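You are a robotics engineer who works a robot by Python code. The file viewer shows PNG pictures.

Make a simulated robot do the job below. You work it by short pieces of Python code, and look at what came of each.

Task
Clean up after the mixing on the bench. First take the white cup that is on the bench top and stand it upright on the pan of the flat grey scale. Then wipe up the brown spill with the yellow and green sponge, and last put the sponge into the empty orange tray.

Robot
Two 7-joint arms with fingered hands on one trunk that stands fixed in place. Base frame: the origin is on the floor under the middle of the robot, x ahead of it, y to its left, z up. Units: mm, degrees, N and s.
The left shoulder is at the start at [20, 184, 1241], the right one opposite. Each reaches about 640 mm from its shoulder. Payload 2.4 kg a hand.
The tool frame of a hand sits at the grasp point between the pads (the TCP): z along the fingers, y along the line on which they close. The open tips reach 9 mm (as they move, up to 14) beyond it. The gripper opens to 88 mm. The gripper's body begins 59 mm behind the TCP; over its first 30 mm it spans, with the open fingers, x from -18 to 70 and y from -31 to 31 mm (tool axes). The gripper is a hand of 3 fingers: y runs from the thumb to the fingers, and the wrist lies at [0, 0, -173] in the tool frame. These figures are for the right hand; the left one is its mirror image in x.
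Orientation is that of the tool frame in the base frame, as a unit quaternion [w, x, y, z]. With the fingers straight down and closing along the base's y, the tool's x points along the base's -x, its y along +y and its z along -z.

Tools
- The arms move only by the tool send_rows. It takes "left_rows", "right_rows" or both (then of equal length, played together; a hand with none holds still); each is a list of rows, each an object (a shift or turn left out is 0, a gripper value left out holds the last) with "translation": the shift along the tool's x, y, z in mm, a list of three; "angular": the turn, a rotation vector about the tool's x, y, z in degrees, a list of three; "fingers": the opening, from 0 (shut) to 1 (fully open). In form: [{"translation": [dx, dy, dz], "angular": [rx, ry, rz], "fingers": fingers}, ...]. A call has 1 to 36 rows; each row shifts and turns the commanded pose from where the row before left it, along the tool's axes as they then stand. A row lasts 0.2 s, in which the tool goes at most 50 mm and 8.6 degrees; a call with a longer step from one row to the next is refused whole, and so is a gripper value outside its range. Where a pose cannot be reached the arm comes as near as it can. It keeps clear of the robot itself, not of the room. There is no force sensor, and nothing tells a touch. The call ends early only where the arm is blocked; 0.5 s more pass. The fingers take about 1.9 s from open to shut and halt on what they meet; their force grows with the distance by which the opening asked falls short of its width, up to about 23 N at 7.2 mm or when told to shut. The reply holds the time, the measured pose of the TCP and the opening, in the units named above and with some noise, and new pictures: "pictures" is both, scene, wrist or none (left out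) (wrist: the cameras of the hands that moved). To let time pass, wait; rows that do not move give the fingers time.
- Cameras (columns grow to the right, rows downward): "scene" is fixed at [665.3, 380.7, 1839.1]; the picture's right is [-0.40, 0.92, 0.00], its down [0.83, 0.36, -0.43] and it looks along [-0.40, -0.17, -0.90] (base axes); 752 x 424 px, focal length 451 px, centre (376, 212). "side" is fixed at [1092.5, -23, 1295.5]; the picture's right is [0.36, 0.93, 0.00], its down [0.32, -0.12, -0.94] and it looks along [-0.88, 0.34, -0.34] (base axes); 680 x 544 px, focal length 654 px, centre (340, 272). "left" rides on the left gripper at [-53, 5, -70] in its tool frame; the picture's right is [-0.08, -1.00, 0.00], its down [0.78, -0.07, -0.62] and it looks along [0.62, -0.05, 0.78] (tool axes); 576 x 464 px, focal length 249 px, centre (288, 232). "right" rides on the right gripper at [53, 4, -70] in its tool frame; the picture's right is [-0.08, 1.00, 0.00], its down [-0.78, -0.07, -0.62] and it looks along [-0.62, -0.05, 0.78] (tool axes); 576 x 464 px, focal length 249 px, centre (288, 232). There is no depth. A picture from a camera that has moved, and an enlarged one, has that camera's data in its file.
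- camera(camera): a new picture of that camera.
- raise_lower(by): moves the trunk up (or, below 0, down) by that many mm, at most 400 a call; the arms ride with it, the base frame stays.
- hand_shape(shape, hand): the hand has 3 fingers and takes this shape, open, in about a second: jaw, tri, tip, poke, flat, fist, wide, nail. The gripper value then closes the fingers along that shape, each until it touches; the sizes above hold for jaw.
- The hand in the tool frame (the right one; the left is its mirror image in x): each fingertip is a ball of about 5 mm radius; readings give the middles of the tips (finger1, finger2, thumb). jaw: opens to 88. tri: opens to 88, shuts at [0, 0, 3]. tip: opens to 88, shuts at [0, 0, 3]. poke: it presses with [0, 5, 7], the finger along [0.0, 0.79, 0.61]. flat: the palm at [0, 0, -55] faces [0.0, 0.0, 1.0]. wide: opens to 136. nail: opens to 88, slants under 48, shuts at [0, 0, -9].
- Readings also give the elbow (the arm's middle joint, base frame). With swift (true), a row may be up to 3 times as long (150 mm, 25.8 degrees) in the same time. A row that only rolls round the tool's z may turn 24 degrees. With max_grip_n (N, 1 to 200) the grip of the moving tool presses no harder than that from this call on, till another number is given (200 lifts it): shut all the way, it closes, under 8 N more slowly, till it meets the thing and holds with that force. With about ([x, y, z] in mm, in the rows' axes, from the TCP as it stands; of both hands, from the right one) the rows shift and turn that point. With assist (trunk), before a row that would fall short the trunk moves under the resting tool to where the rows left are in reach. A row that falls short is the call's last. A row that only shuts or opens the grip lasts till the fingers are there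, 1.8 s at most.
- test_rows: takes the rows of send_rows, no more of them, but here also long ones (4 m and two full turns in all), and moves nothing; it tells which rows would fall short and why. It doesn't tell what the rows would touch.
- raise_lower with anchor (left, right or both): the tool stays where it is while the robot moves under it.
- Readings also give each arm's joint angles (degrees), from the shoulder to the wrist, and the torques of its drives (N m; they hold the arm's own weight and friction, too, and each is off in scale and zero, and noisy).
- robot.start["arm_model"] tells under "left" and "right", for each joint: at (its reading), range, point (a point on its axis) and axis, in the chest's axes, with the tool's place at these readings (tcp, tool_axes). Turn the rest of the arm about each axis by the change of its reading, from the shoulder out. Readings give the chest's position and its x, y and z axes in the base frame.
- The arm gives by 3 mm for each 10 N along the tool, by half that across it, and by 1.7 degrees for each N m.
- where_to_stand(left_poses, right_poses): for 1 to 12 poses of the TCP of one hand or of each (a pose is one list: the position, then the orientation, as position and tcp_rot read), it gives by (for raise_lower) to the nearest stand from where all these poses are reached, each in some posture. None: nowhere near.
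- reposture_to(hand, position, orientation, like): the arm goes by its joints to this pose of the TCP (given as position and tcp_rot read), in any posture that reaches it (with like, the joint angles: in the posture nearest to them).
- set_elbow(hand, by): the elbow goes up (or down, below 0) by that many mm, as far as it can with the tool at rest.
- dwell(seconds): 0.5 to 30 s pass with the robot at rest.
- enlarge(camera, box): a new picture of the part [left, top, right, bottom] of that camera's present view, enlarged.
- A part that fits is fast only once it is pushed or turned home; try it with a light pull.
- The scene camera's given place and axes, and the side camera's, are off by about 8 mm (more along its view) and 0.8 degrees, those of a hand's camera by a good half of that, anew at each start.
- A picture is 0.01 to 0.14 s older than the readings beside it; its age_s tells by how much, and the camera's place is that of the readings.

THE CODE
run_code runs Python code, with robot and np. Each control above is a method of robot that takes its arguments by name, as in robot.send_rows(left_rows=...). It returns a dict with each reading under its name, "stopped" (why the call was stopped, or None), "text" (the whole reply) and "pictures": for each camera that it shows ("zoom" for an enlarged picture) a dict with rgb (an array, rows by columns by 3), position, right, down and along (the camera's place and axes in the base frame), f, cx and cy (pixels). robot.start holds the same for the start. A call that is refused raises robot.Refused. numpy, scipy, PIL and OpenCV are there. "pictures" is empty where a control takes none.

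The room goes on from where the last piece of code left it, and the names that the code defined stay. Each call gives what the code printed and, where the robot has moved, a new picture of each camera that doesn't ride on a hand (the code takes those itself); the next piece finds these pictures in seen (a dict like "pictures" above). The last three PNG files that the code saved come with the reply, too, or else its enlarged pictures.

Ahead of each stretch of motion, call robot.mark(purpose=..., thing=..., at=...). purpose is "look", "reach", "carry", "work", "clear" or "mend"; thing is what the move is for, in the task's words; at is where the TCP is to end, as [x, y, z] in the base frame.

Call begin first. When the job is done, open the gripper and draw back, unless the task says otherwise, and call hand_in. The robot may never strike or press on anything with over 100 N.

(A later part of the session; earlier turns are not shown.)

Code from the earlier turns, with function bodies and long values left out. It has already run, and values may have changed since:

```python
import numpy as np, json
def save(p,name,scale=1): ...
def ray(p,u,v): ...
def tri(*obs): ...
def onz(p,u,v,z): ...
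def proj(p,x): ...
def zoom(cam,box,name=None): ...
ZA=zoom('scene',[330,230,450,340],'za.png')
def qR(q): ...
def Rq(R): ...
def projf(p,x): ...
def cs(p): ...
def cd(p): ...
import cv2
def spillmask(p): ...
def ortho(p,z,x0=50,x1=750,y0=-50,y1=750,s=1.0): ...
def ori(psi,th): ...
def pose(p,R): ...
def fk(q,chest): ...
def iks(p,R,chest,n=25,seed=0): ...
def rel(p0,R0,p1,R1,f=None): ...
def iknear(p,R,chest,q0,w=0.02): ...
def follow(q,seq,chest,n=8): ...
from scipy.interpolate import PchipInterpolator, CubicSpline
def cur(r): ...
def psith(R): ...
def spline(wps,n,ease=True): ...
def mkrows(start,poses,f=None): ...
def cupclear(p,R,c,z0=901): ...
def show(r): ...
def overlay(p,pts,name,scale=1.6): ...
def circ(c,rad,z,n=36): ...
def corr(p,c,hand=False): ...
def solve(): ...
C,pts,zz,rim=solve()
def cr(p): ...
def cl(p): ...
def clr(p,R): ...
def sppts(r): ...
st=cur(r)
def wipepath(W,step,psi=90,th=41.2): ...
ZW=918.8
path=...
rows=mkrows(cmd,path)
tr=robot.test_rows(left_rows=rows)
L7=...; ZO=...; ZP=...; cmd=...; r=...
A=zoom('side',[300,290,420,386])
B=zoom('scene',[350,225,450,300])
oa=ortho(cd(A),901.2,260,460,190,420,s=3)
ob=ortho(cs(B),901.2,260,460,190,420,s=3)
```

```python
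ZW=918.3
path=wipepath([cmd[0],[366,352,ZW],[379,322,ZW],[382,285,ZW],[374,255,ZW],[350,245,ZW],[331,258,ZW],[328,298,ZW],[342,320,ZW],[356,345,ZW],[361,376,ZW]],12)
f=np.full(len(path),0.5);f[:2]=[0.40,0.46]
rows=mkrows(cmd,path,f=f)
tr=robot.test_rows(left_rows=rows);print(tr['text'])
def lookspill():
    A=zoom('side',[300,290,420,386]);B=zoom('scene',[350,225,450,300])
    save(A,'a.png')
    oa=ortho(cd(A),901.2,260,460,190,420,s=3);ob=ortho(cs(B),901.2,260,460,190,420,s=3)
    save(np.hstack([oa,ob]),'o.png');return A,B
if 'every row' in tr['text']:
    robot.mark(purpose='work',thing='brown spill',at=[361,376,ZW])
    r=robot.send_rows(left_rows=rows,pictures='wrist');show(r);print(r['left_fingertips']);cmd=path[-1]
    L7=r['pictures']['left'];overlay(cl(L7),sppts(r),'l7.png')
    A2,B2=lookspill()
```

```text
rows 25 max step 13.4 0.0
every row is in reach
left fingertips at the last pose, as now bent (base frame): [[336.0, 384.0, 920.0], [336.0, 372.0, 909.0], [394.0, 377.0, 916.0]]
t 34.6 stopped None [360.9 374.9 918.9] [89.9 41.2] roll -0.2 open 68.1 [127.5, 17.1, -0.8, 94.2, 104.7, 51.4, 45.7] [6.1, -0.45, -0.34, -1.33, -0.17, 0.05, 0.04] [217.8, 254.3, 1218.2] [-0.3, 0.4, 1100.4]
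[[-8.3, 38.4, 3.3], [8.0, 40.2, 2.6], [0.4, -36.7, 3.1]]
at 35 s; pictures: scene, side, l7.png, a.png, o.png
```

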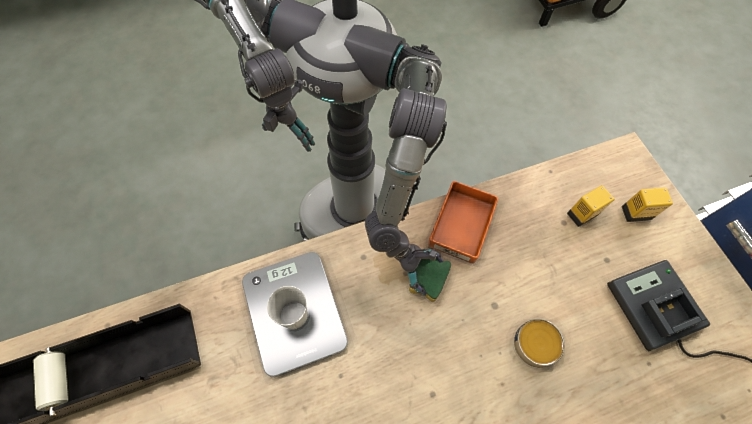

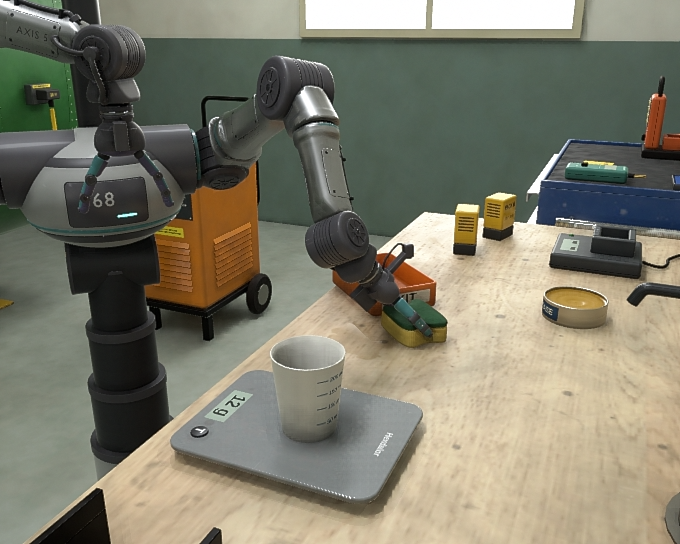

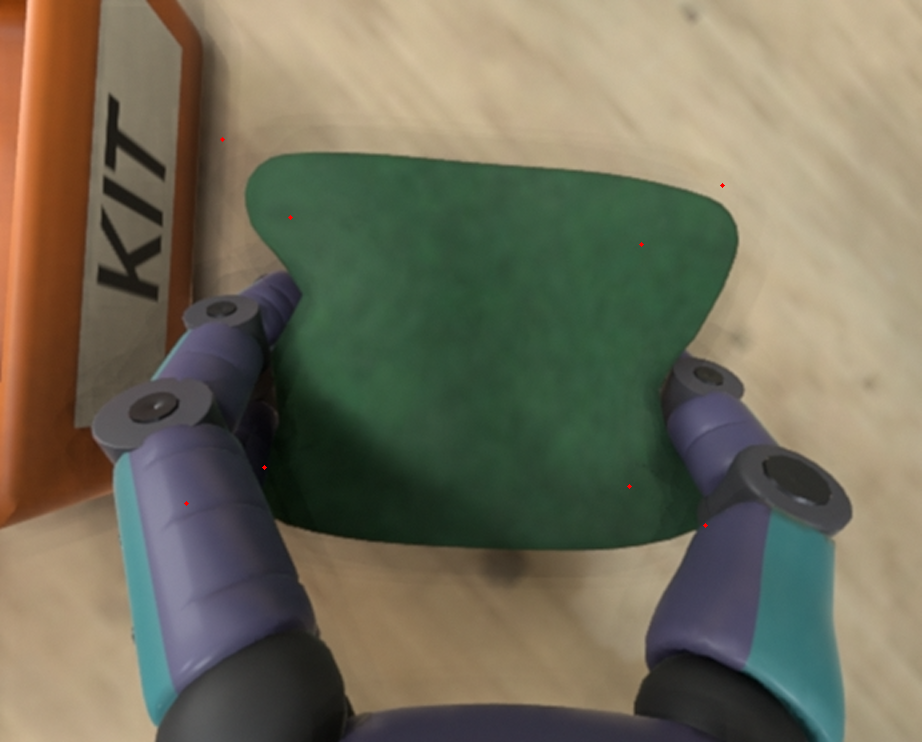

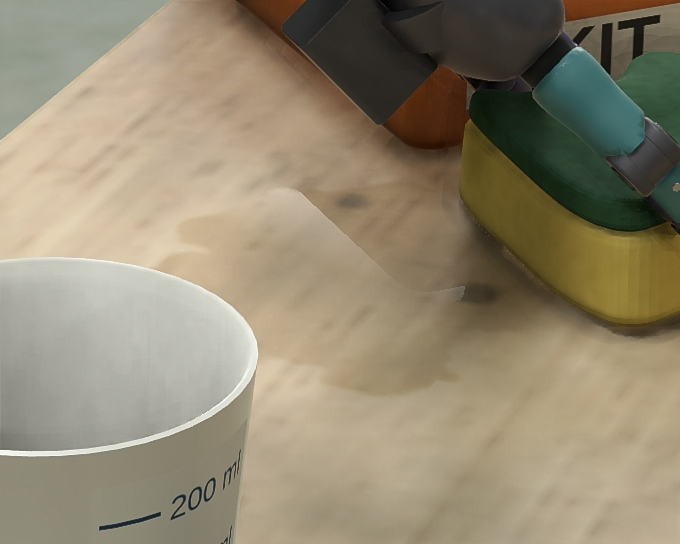

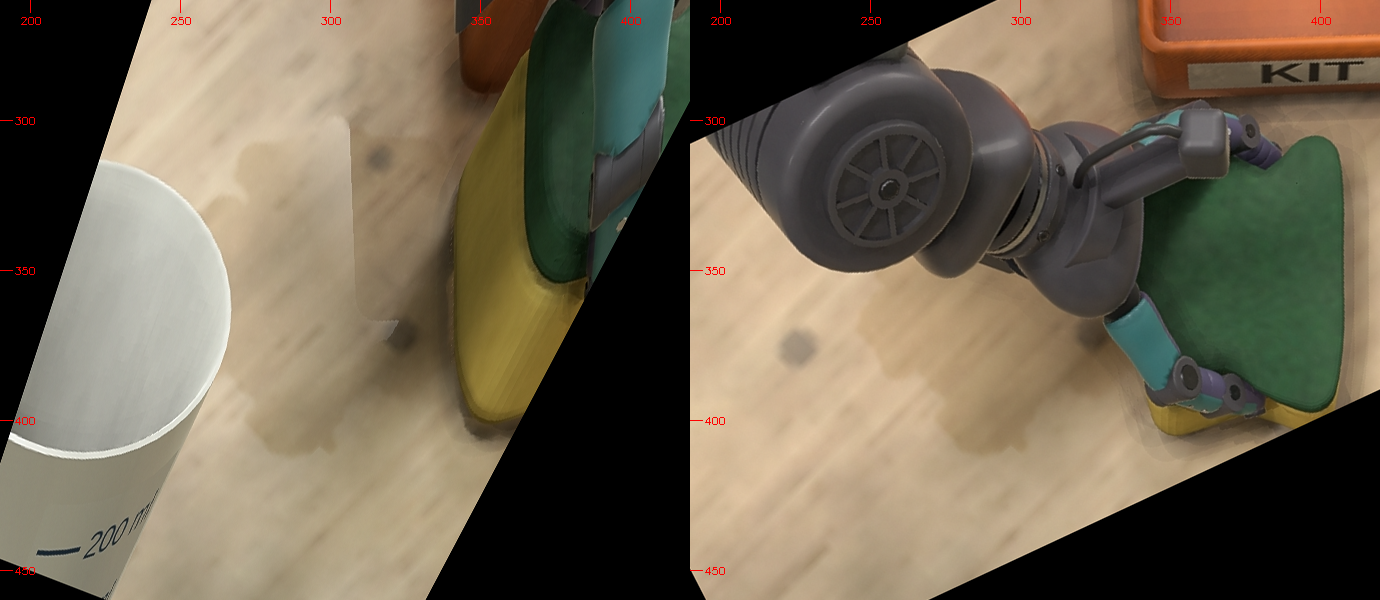

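```python
def raw(p,x0=260,x1=460,y0=190,y1=420,s=3,z=901.2):
    xs=np.arange(x0,x1,1/s);ys=np.arange(y0,y1,1/s)
    X,Y=np.meshgrid(xs,ys,indexing='ij')
    d=np.stack([X,Y,np.full_like(X,z)],-1)-p['position'];zc=d@p['along']
    u=p['cx']+p['f']*(d@p['right'])/zc;v=p['cy']+p['f']*(d@p['down'])/zc
    return cv2.remap(p['rgb'],u.astype(np.float32),v.astype(np.float32),cv2.INTER_LINEAR).astype(float)
def patch(im,x,y,h=4): return im[(x-h-260)*3:(x+h-260)*3,(y-h-190)*3:(y+h-190)*3].mean((0,1))
def tint(p,name,P=[(365,258),(375,275),(385,290),(370,295),(395,280)],ref=(400,240)):
    im=raw(p);rf=patch(im,*ref)
    print(name,[(patch(im,*a)/rf).round(3).tolist() for a in P])
for nm,p in(('start',ZA),('loop1',B),('loop2',B2)): tint(cs(p),nm)
for nm,p in(('loop1',A),('loop2',A2)): tint(cd(p),nm,P=[(315,280),(335,275),(350,285),(385,290),(330,320)],ref=(290,260))
def chroma(im): 
    c=cv2.GaussianBlur(im[...,2]/np.maximum(im[...,0],1),(0,0),2);return np.clip((c-0.5)/0.28*255,0,255).astype(np.uint8)
save(np.vstack([np.hstack([chroma(raw(cd(A))),chroma(raw(cd(A2)))]),np.hstack([chroma(raw(cs(B))),chroma(raw(cs(B2)))])]),'c.png',0.8)
```

```text
start [[0.618, 0.441, 0.237], [0.577, 0.384, 0.176], [0.542, 0.367, 0.173], [0.533, 0.346, 0.155], [0.836, 0.789, 0.824]]
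loop1 [[0.888, 0.85, 0.776], [0.851, 0.818, 0.741], [0.766, 0.738, 0.657], [0.716, 0.675, 0.601], [0.796, 0.765, 0.688]]
loop2 [[0.929, 0.9, 0.844], [0.886, 0.859, 0.797], [0.807, 0.787, 0.716], [0.759, 0.726, 0.658], [0.848, 0.824, 0.759]]
loop1 [[0.909, 0.883, 0.831], [0.854, 0.825, 0.78], [0.783, 0.768, 0.721], [0.781, 0.765, 0.707], [0.684, 0.628, 0.561]]
loop2 [[0.947, 0.922, 0.886], [0.906, 0.879, 0.849], [0.816, 0.804, 0.774], [0.819, 0.807, 0.765], [0.689, 0.639, 0.581]]
at 35 s; pictures: c.png
```

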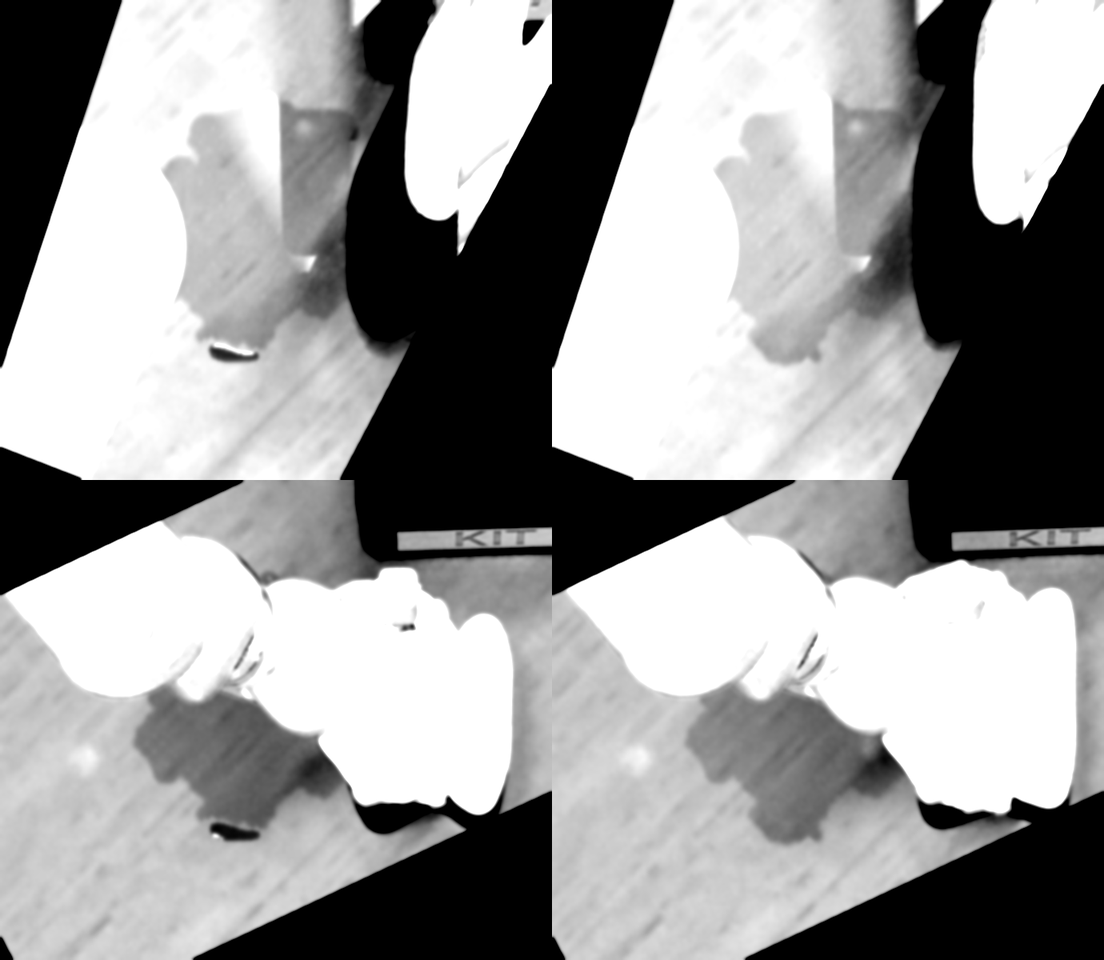

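```python
r=robot.dwell(seconds=3);show(r)
A3,B3=lookspill()
tint(cs(B3),'dwell');tint(cd(A3),'dwell',P=[(315,280),(335,275),(350,285),(385,290),(330,320)],ref=(290,260))
```

```text
t 37.6 stopped None [360.6 375.3 918.4] [90.1 41.2] roll -0.3 open 69.0 [127.5, 17.1, -0.8, 94.2, 104.6, 51.3, 45.8] [5.93, -0.44, -0.08, -1.4, -0.06, 0.02, 0.0] [217.2, 256.5, 1218.0] [-0.3, 0.5, 1100.4]
dwell [[0.942, 0.915, 0.872], [0.897, 0.872, 0.821], [0.817, 0.8, 0.738], [0.77, 0.741, 0.678], [0.857, 0.835, 0.78]]
dwell [[0.96, 0.938, 0.91], [0.919, 0.896, 0.874], [0.827, 0.818, 0.796], [0.829, 0.82, 0.786], [0.697, 0.651, 0.597]]
at 38 s; pictures: scene, side, a.png, o.png
```

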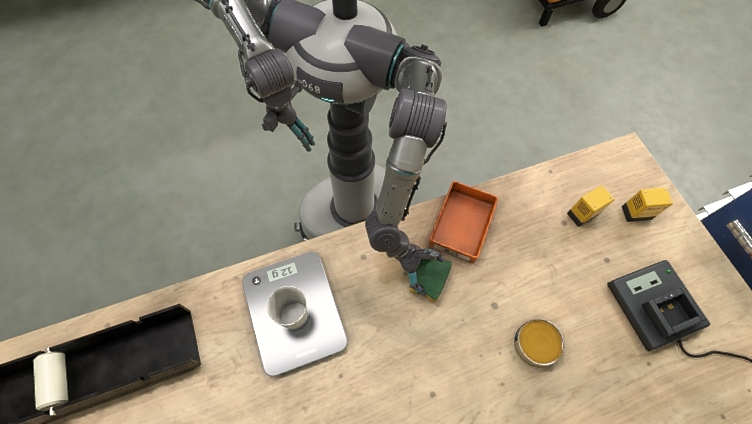

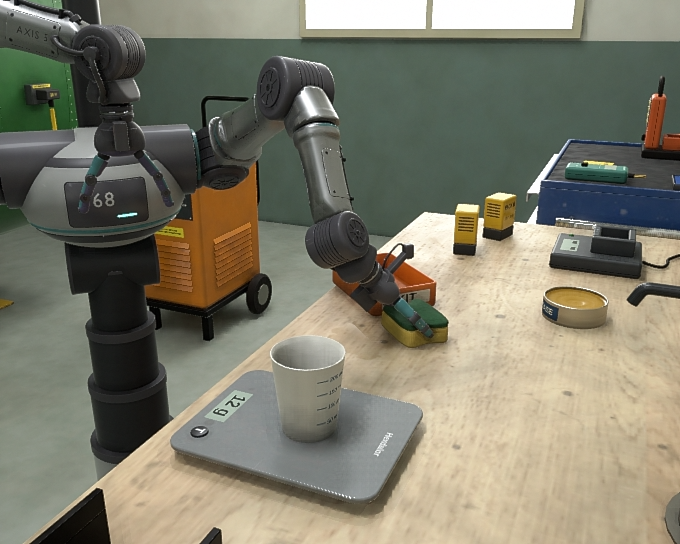

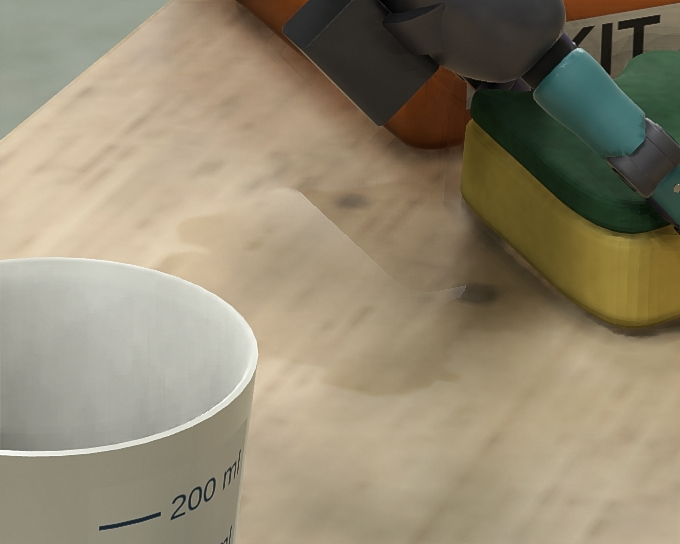

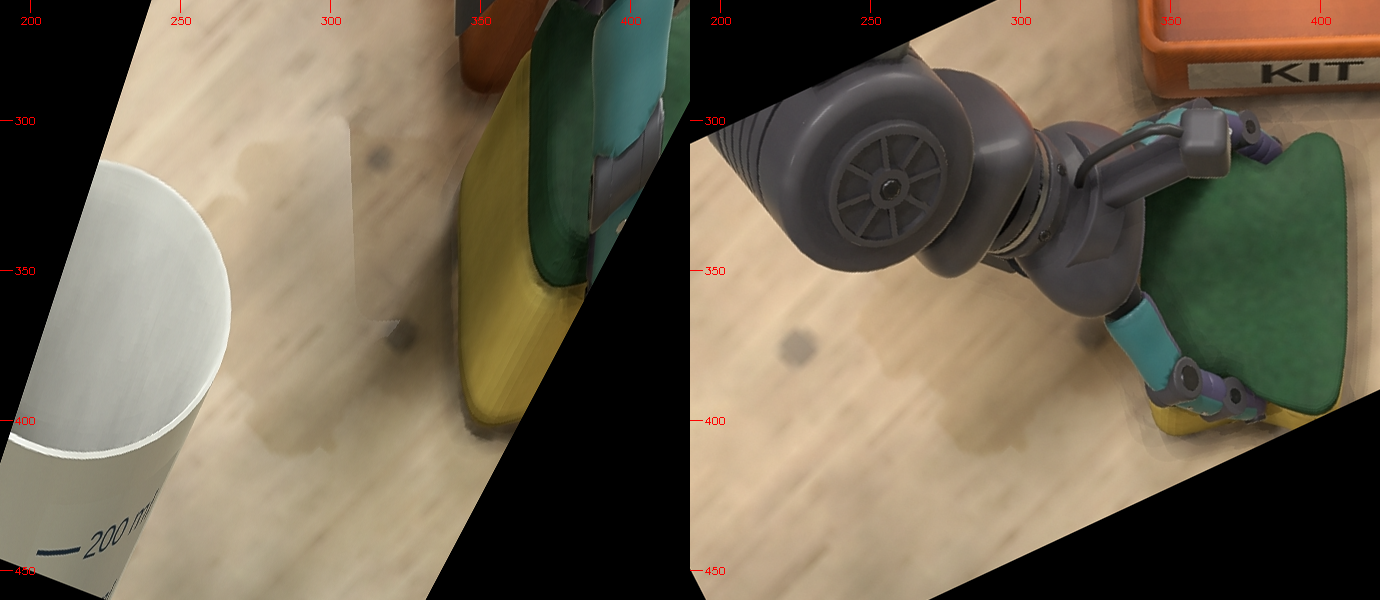

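```python
path=spline([list(cmd[0])+[90,41.2],[361,377,950,90,41.2],[353,380,975,90,41.2],[320,387,986,90.5,41.2],[252,395,982,91.5,41.2],[213,397,962,92,41.2]],11)
rows=mkrows(cmd,path)
tr=robot.test_rows(left_rows=rows+mkrows(path[-1],[(np.array([212,397,924.]),ori(92,41.2)),(np.array([212,385,1010.]),ori(92,41.2))]));print(tr['text'])
if 'every row' in tr['text']:
    robot.mark(purpose='carry',thing='yellow and green sponge',at=[212,397,924])
    r=robot.send_rows(left_rows=rows,pictures='wrist');show(r);print(r['left_fingertips']);cmd=path[-1]
    trayc=[pts[n] for n in('t1','t2','t3','t4')]
    L8=r['pictures']['left'];overlay(cl(L8),sppts(r)+trayc,'l8.png')
    ZO=zoom('side',[300,200,475,390]);overlay(cd(ZO),trayc,'zo.png',1)
    ZP=zoom('scene',[350,160,530,320]);overlay(cs(ZP),trayc,'zp.png',1)
```

```text
rows 11 max step 26.2 0.4
rows 2 max step 86.8 0.0
every row is in reach
left fingertips at the last pose, as now bent (base frame): [[171.0, 391.0, 1011.0], [170.0, 379.0, 1000.0], [250.0, 387.0, 1007.0]]
t 40.3 stopped None [212.5 397.1 959.9] [91.9 41. ] roll -0.1 open 64.8 [156.8, 19.6, -21.2, 136.4, 81.2, 44.6, 65.8] [3.88, -2.22, 0.41, -1.57, -0.01, 0.23, -0.05] [129.2, 276.0, 1293.5] [-0.2, 0.9, 1100.8]
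[[-8.6, 36.4, 4.1], [7.9, 39.2, 3.6], [0.1, -36.3, 3.5]]
at 41 s; pictures: scene, side, l8.png, zo.png, zp.png
```

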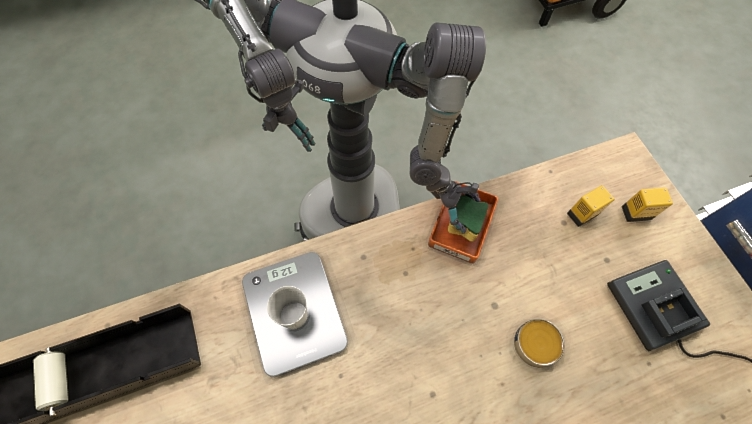

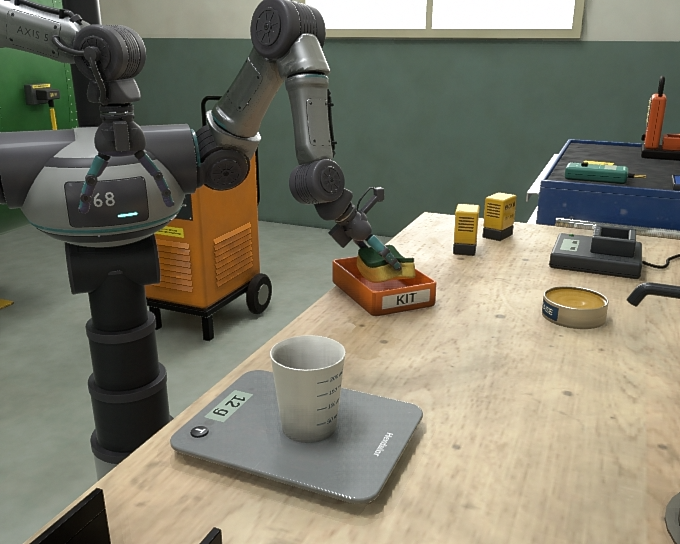

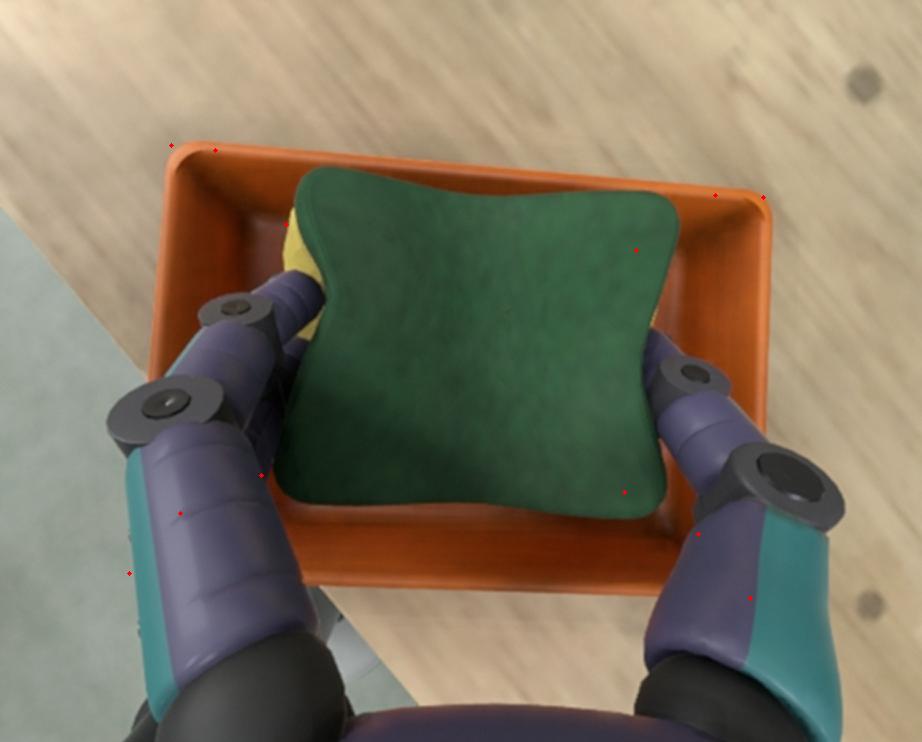

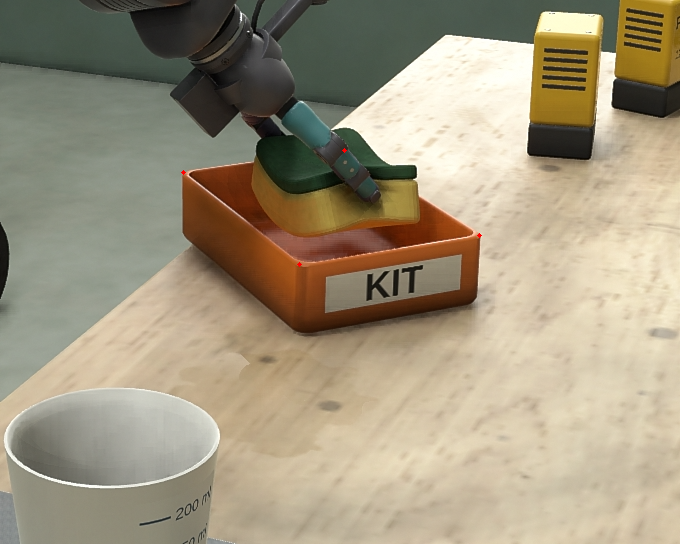

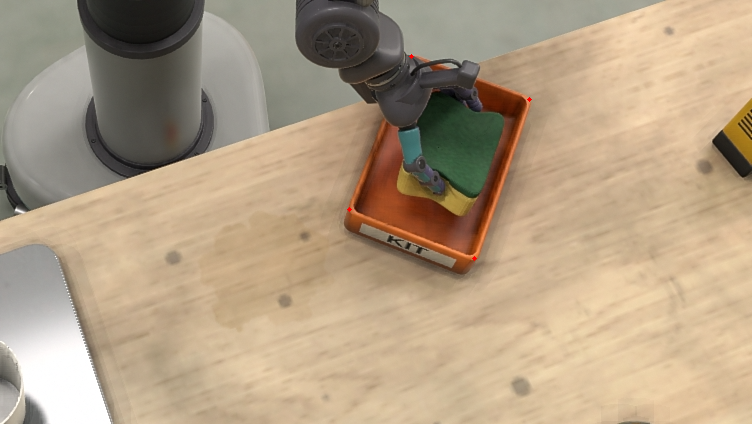

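```python
A=zoom('side',[310,290,450,400]);B=zoom('scene',[345,222,465,312])
save(A,'a.png');save(B,'b.png')
save(np.hstack([chroma(raw(cd(A))),chroma(raw(cs(B)))]),'c.png')
```

```text
at 41 s; pictures: a.png, b.png, c.png
```

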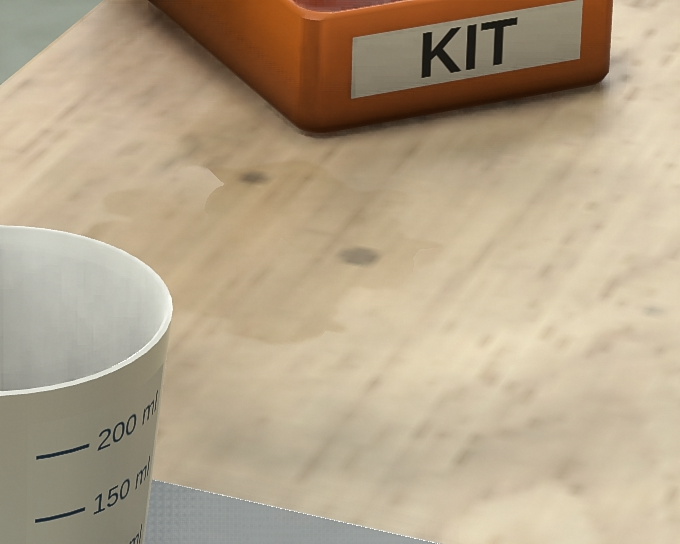

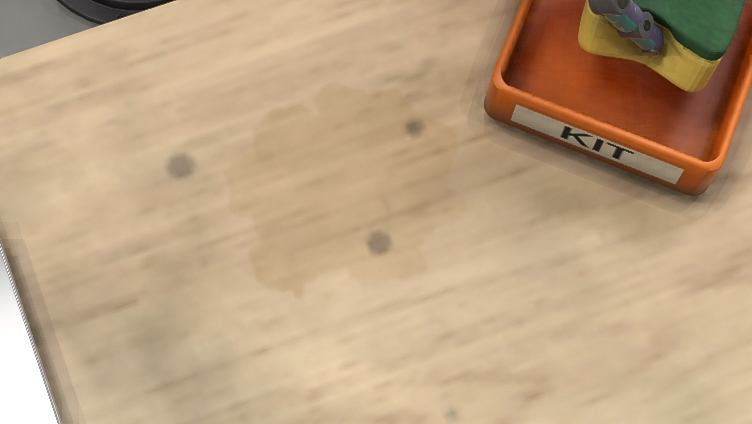

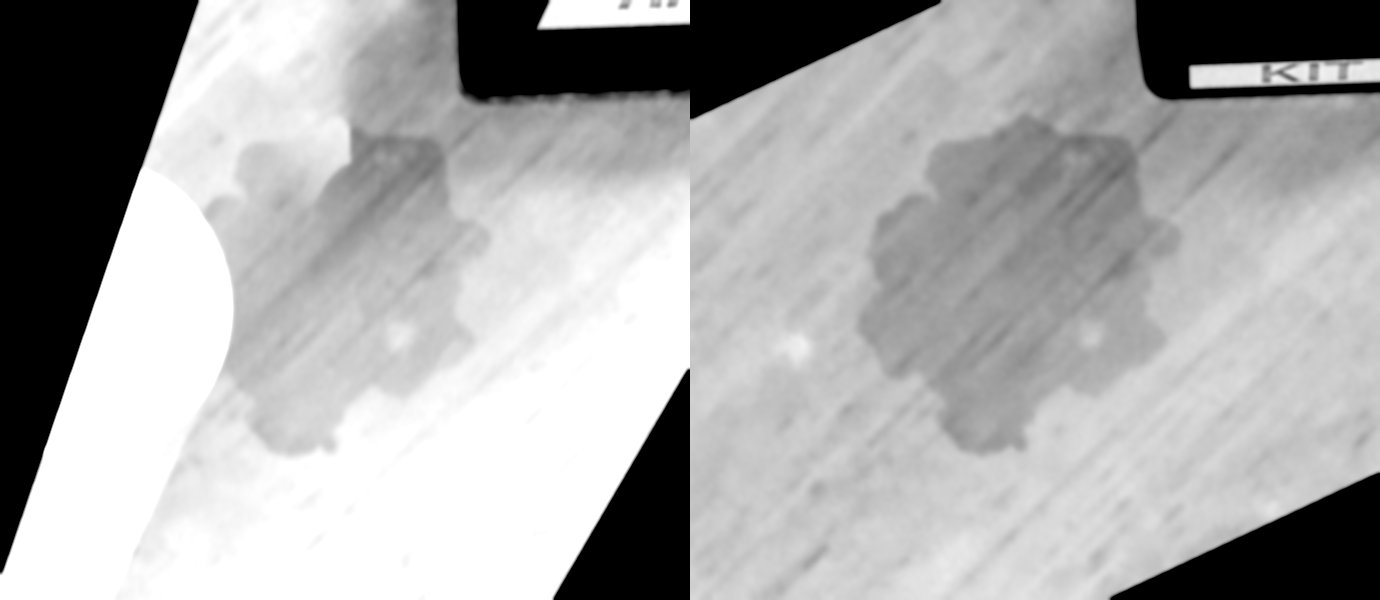

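```python
robot.mark(purpose='carry',thing='yellow and green sponge',at=[212.5,396,925])
path=spline([list(cmd[0])+[92,41.2],[213,396,926,92,41.2]],4,ease='out')
r=robot.send_rows(left_rows=mkrows(cmd,path));show(r);cmd=path[-1]
if r['stopped'] is None:
    robot.mark(purpose='clear',thing='yellow and green sponge',at=[212,365,1030])
    r=robot.send_rows(left_rows=[{'fingers':0.80}],pictures='wrist');show(r);print(r['left_fingertips'])
    overlay(cl(r['pictures']['left']),trayc,'l8.png')
ZO=zoom('side',[310,210,460,330]);overlay(cd(ZO),trayc,'zo.png',1)
ZP=zoom('scene',[405,165,515,275]);overlay(cs(ZP),trayc,'zp.png',1)
```

```text
rows 4 max step 12.3 0.0
t 41.9 stopped None [213.4 396.9 924.8] [91.9 41.1] roll -0.5 open 66.3 [147.0, 23.5, -18.4, 135.2, 71.5, 46.7, 78.4] [3.44, -1.17, 0.54, -0.85, -0.13, -0.22, 0.05] [158.1, 289.5, 1270.4] [-0.3, 0.8, 1100.8]
t 43.3 stopped None [213.7 396.9 924.2] [91.9 41.1] roll -0.5 open 108.6 [146.9, 23.5, -18.4, 135.2, 71.3, 46.7, 78.5] [4.68, -2.37, 0.26, -0.91, -0.03, 0.19, -0.02] [158.1, 289.5, 1270.4] [-0.2, 0.9, 1100.8]
[[-8.8, 59.6, -3.1], [8.3, 60.3, -3.0], [0.2, -61.0, -4.7]]
at 43 s; pictures: scene, side, l8.png, zo.png, zp.png
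```

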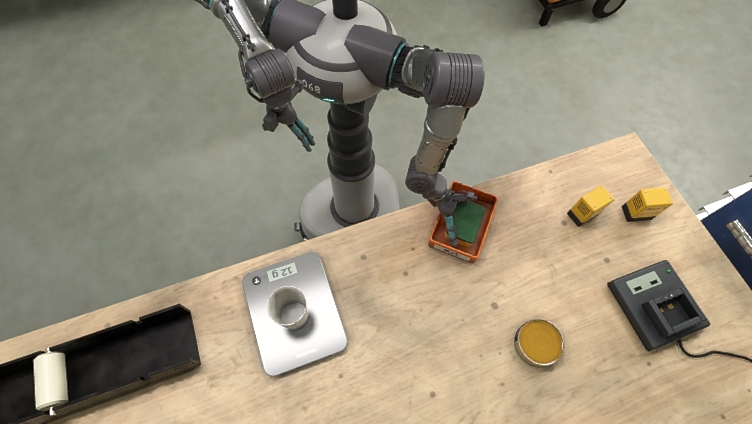

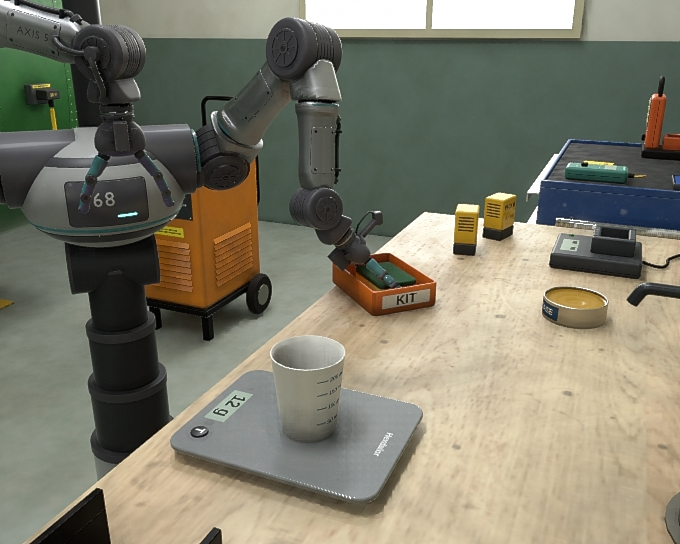

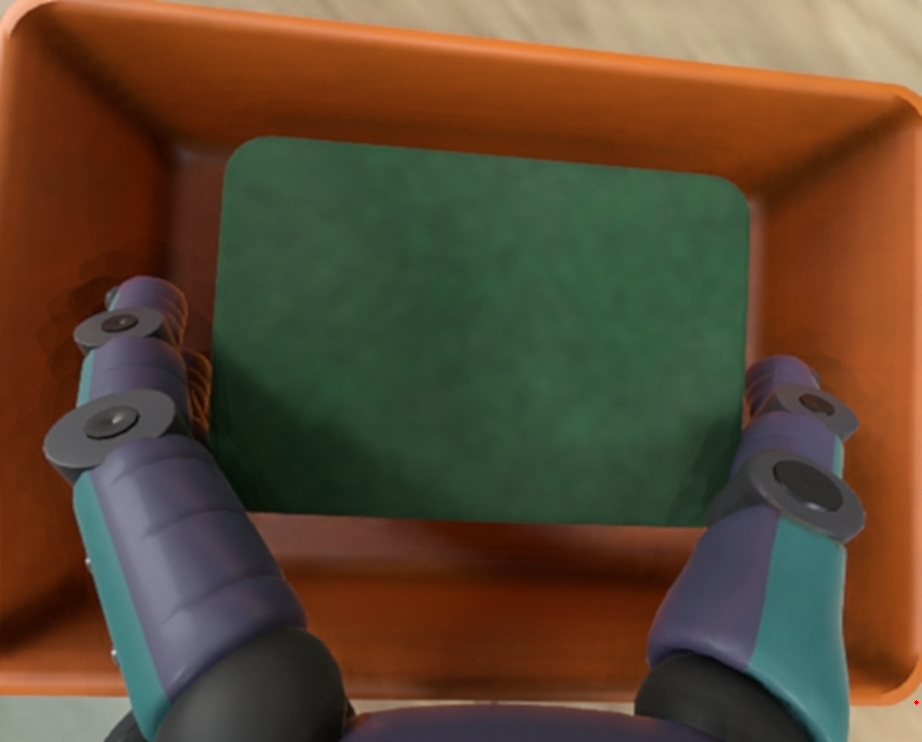

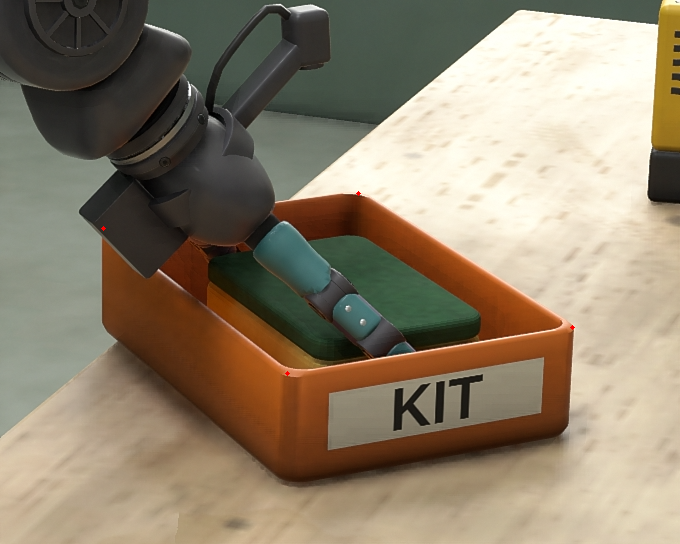

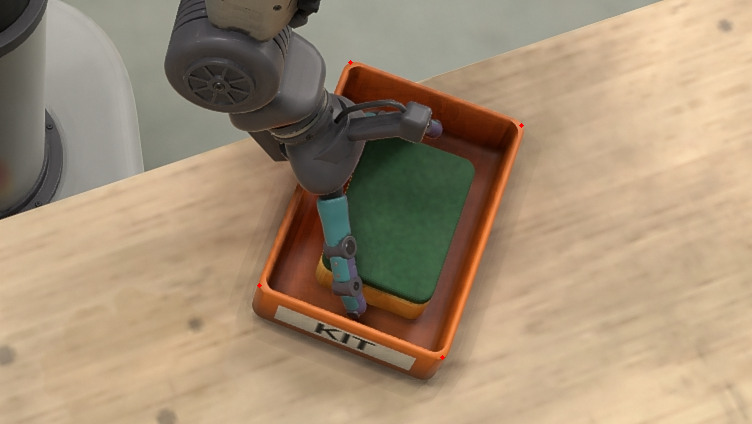

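```python
path=spline([list(cmd[0])+[92,41.2],[213,393,965,92,41.2],[228,388,1035,88,41.2]],6)
rows=mkrows(cmd,path,f=[.8,.8,.8,.87,.94,1])
tr=robot.test_rows(left_rows=rows);print(tr['text'])
if 'every row' in tr['text']:
    robot.mark(purpose='clear',thing='yellow and green sponge',at=[228,388,1035])
    r=robot.send_rows(left_rows=rows,pictures='wrist');show(r);cmd=path[-1]
    save(r['pictures']['left'],'l9.png',1.3)
    F1=zoom('scene',[230,170,530,400],'f1.png');F2=zoom('side',[160,200,480,510],'f2.png')
```

```text
rows 6 max step 23.7 1.5
every row is in reach
left fingertips at the last pose, as now bent (base frame): [[167.0, 394.0, 1040.0], [167.0, 382.0, 1030.0], [288.0, 383.0, 1036.0]]
t 44.9 stopped None [ 226.7  389.8 1033.4] [88.2 41.6] roll -0.2 open 133.4 [169.7, 5.5, -22.9, 133.9, 106.6, 39.5, 36.0] [2.77, -0.88, 0.12, -1.8, -0.21, 0.15, 0.03] [86.0, 218.5, 1329.9] [-0.1, 1.0, 1100.3]
at 45 s; pictures: scene, side, l9.png, f1.png, f2.png
```

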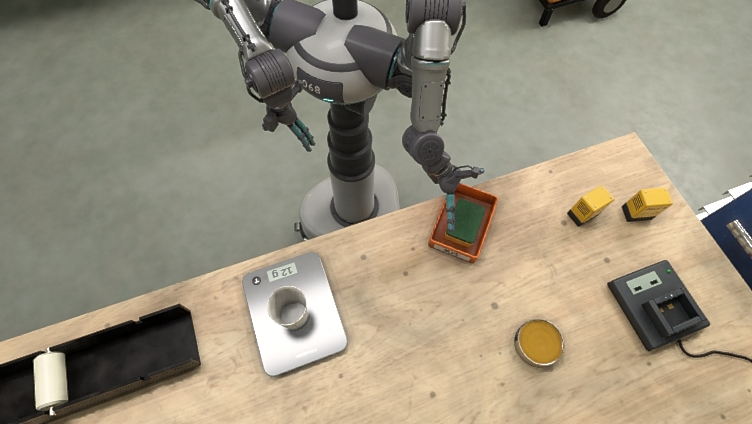

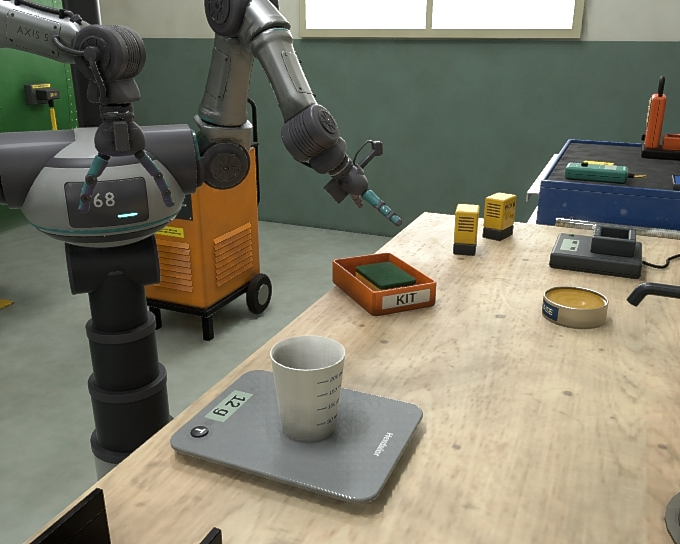

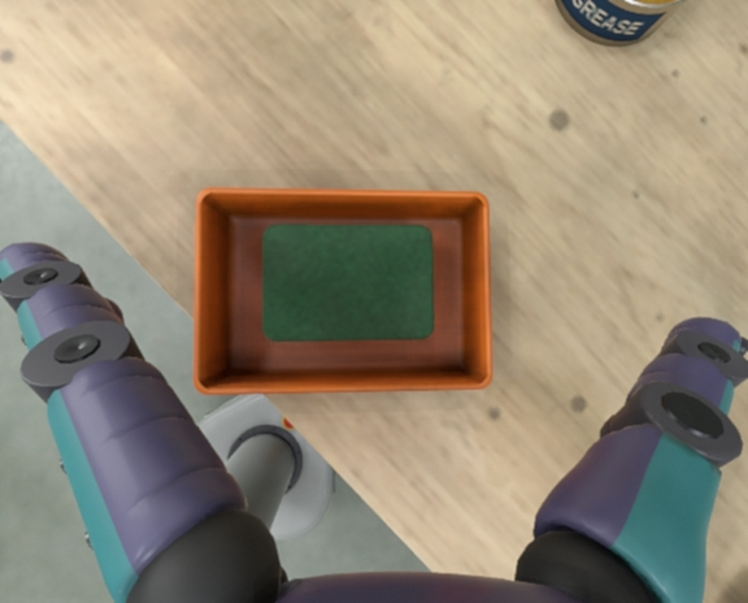

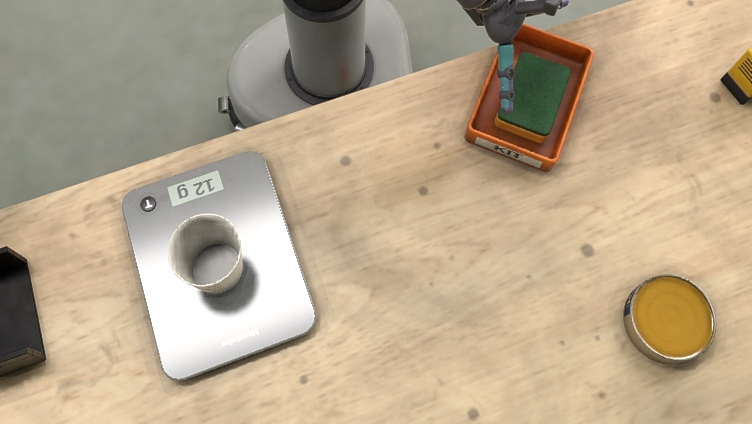

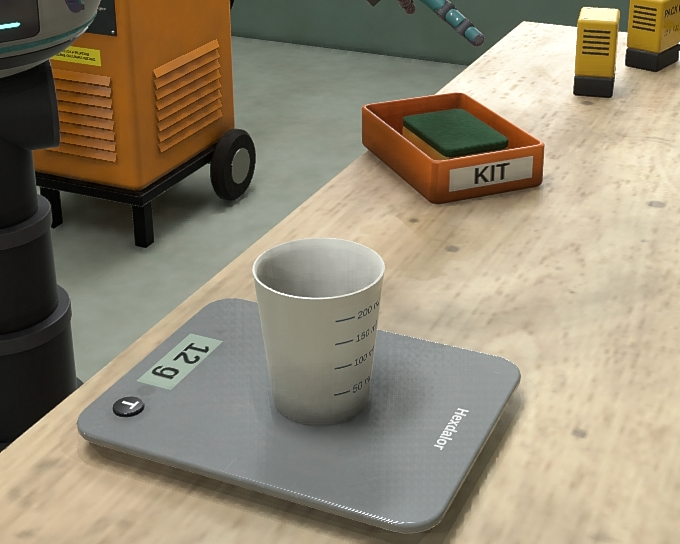

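Request:
hand_in()

```text
Handed in.
```

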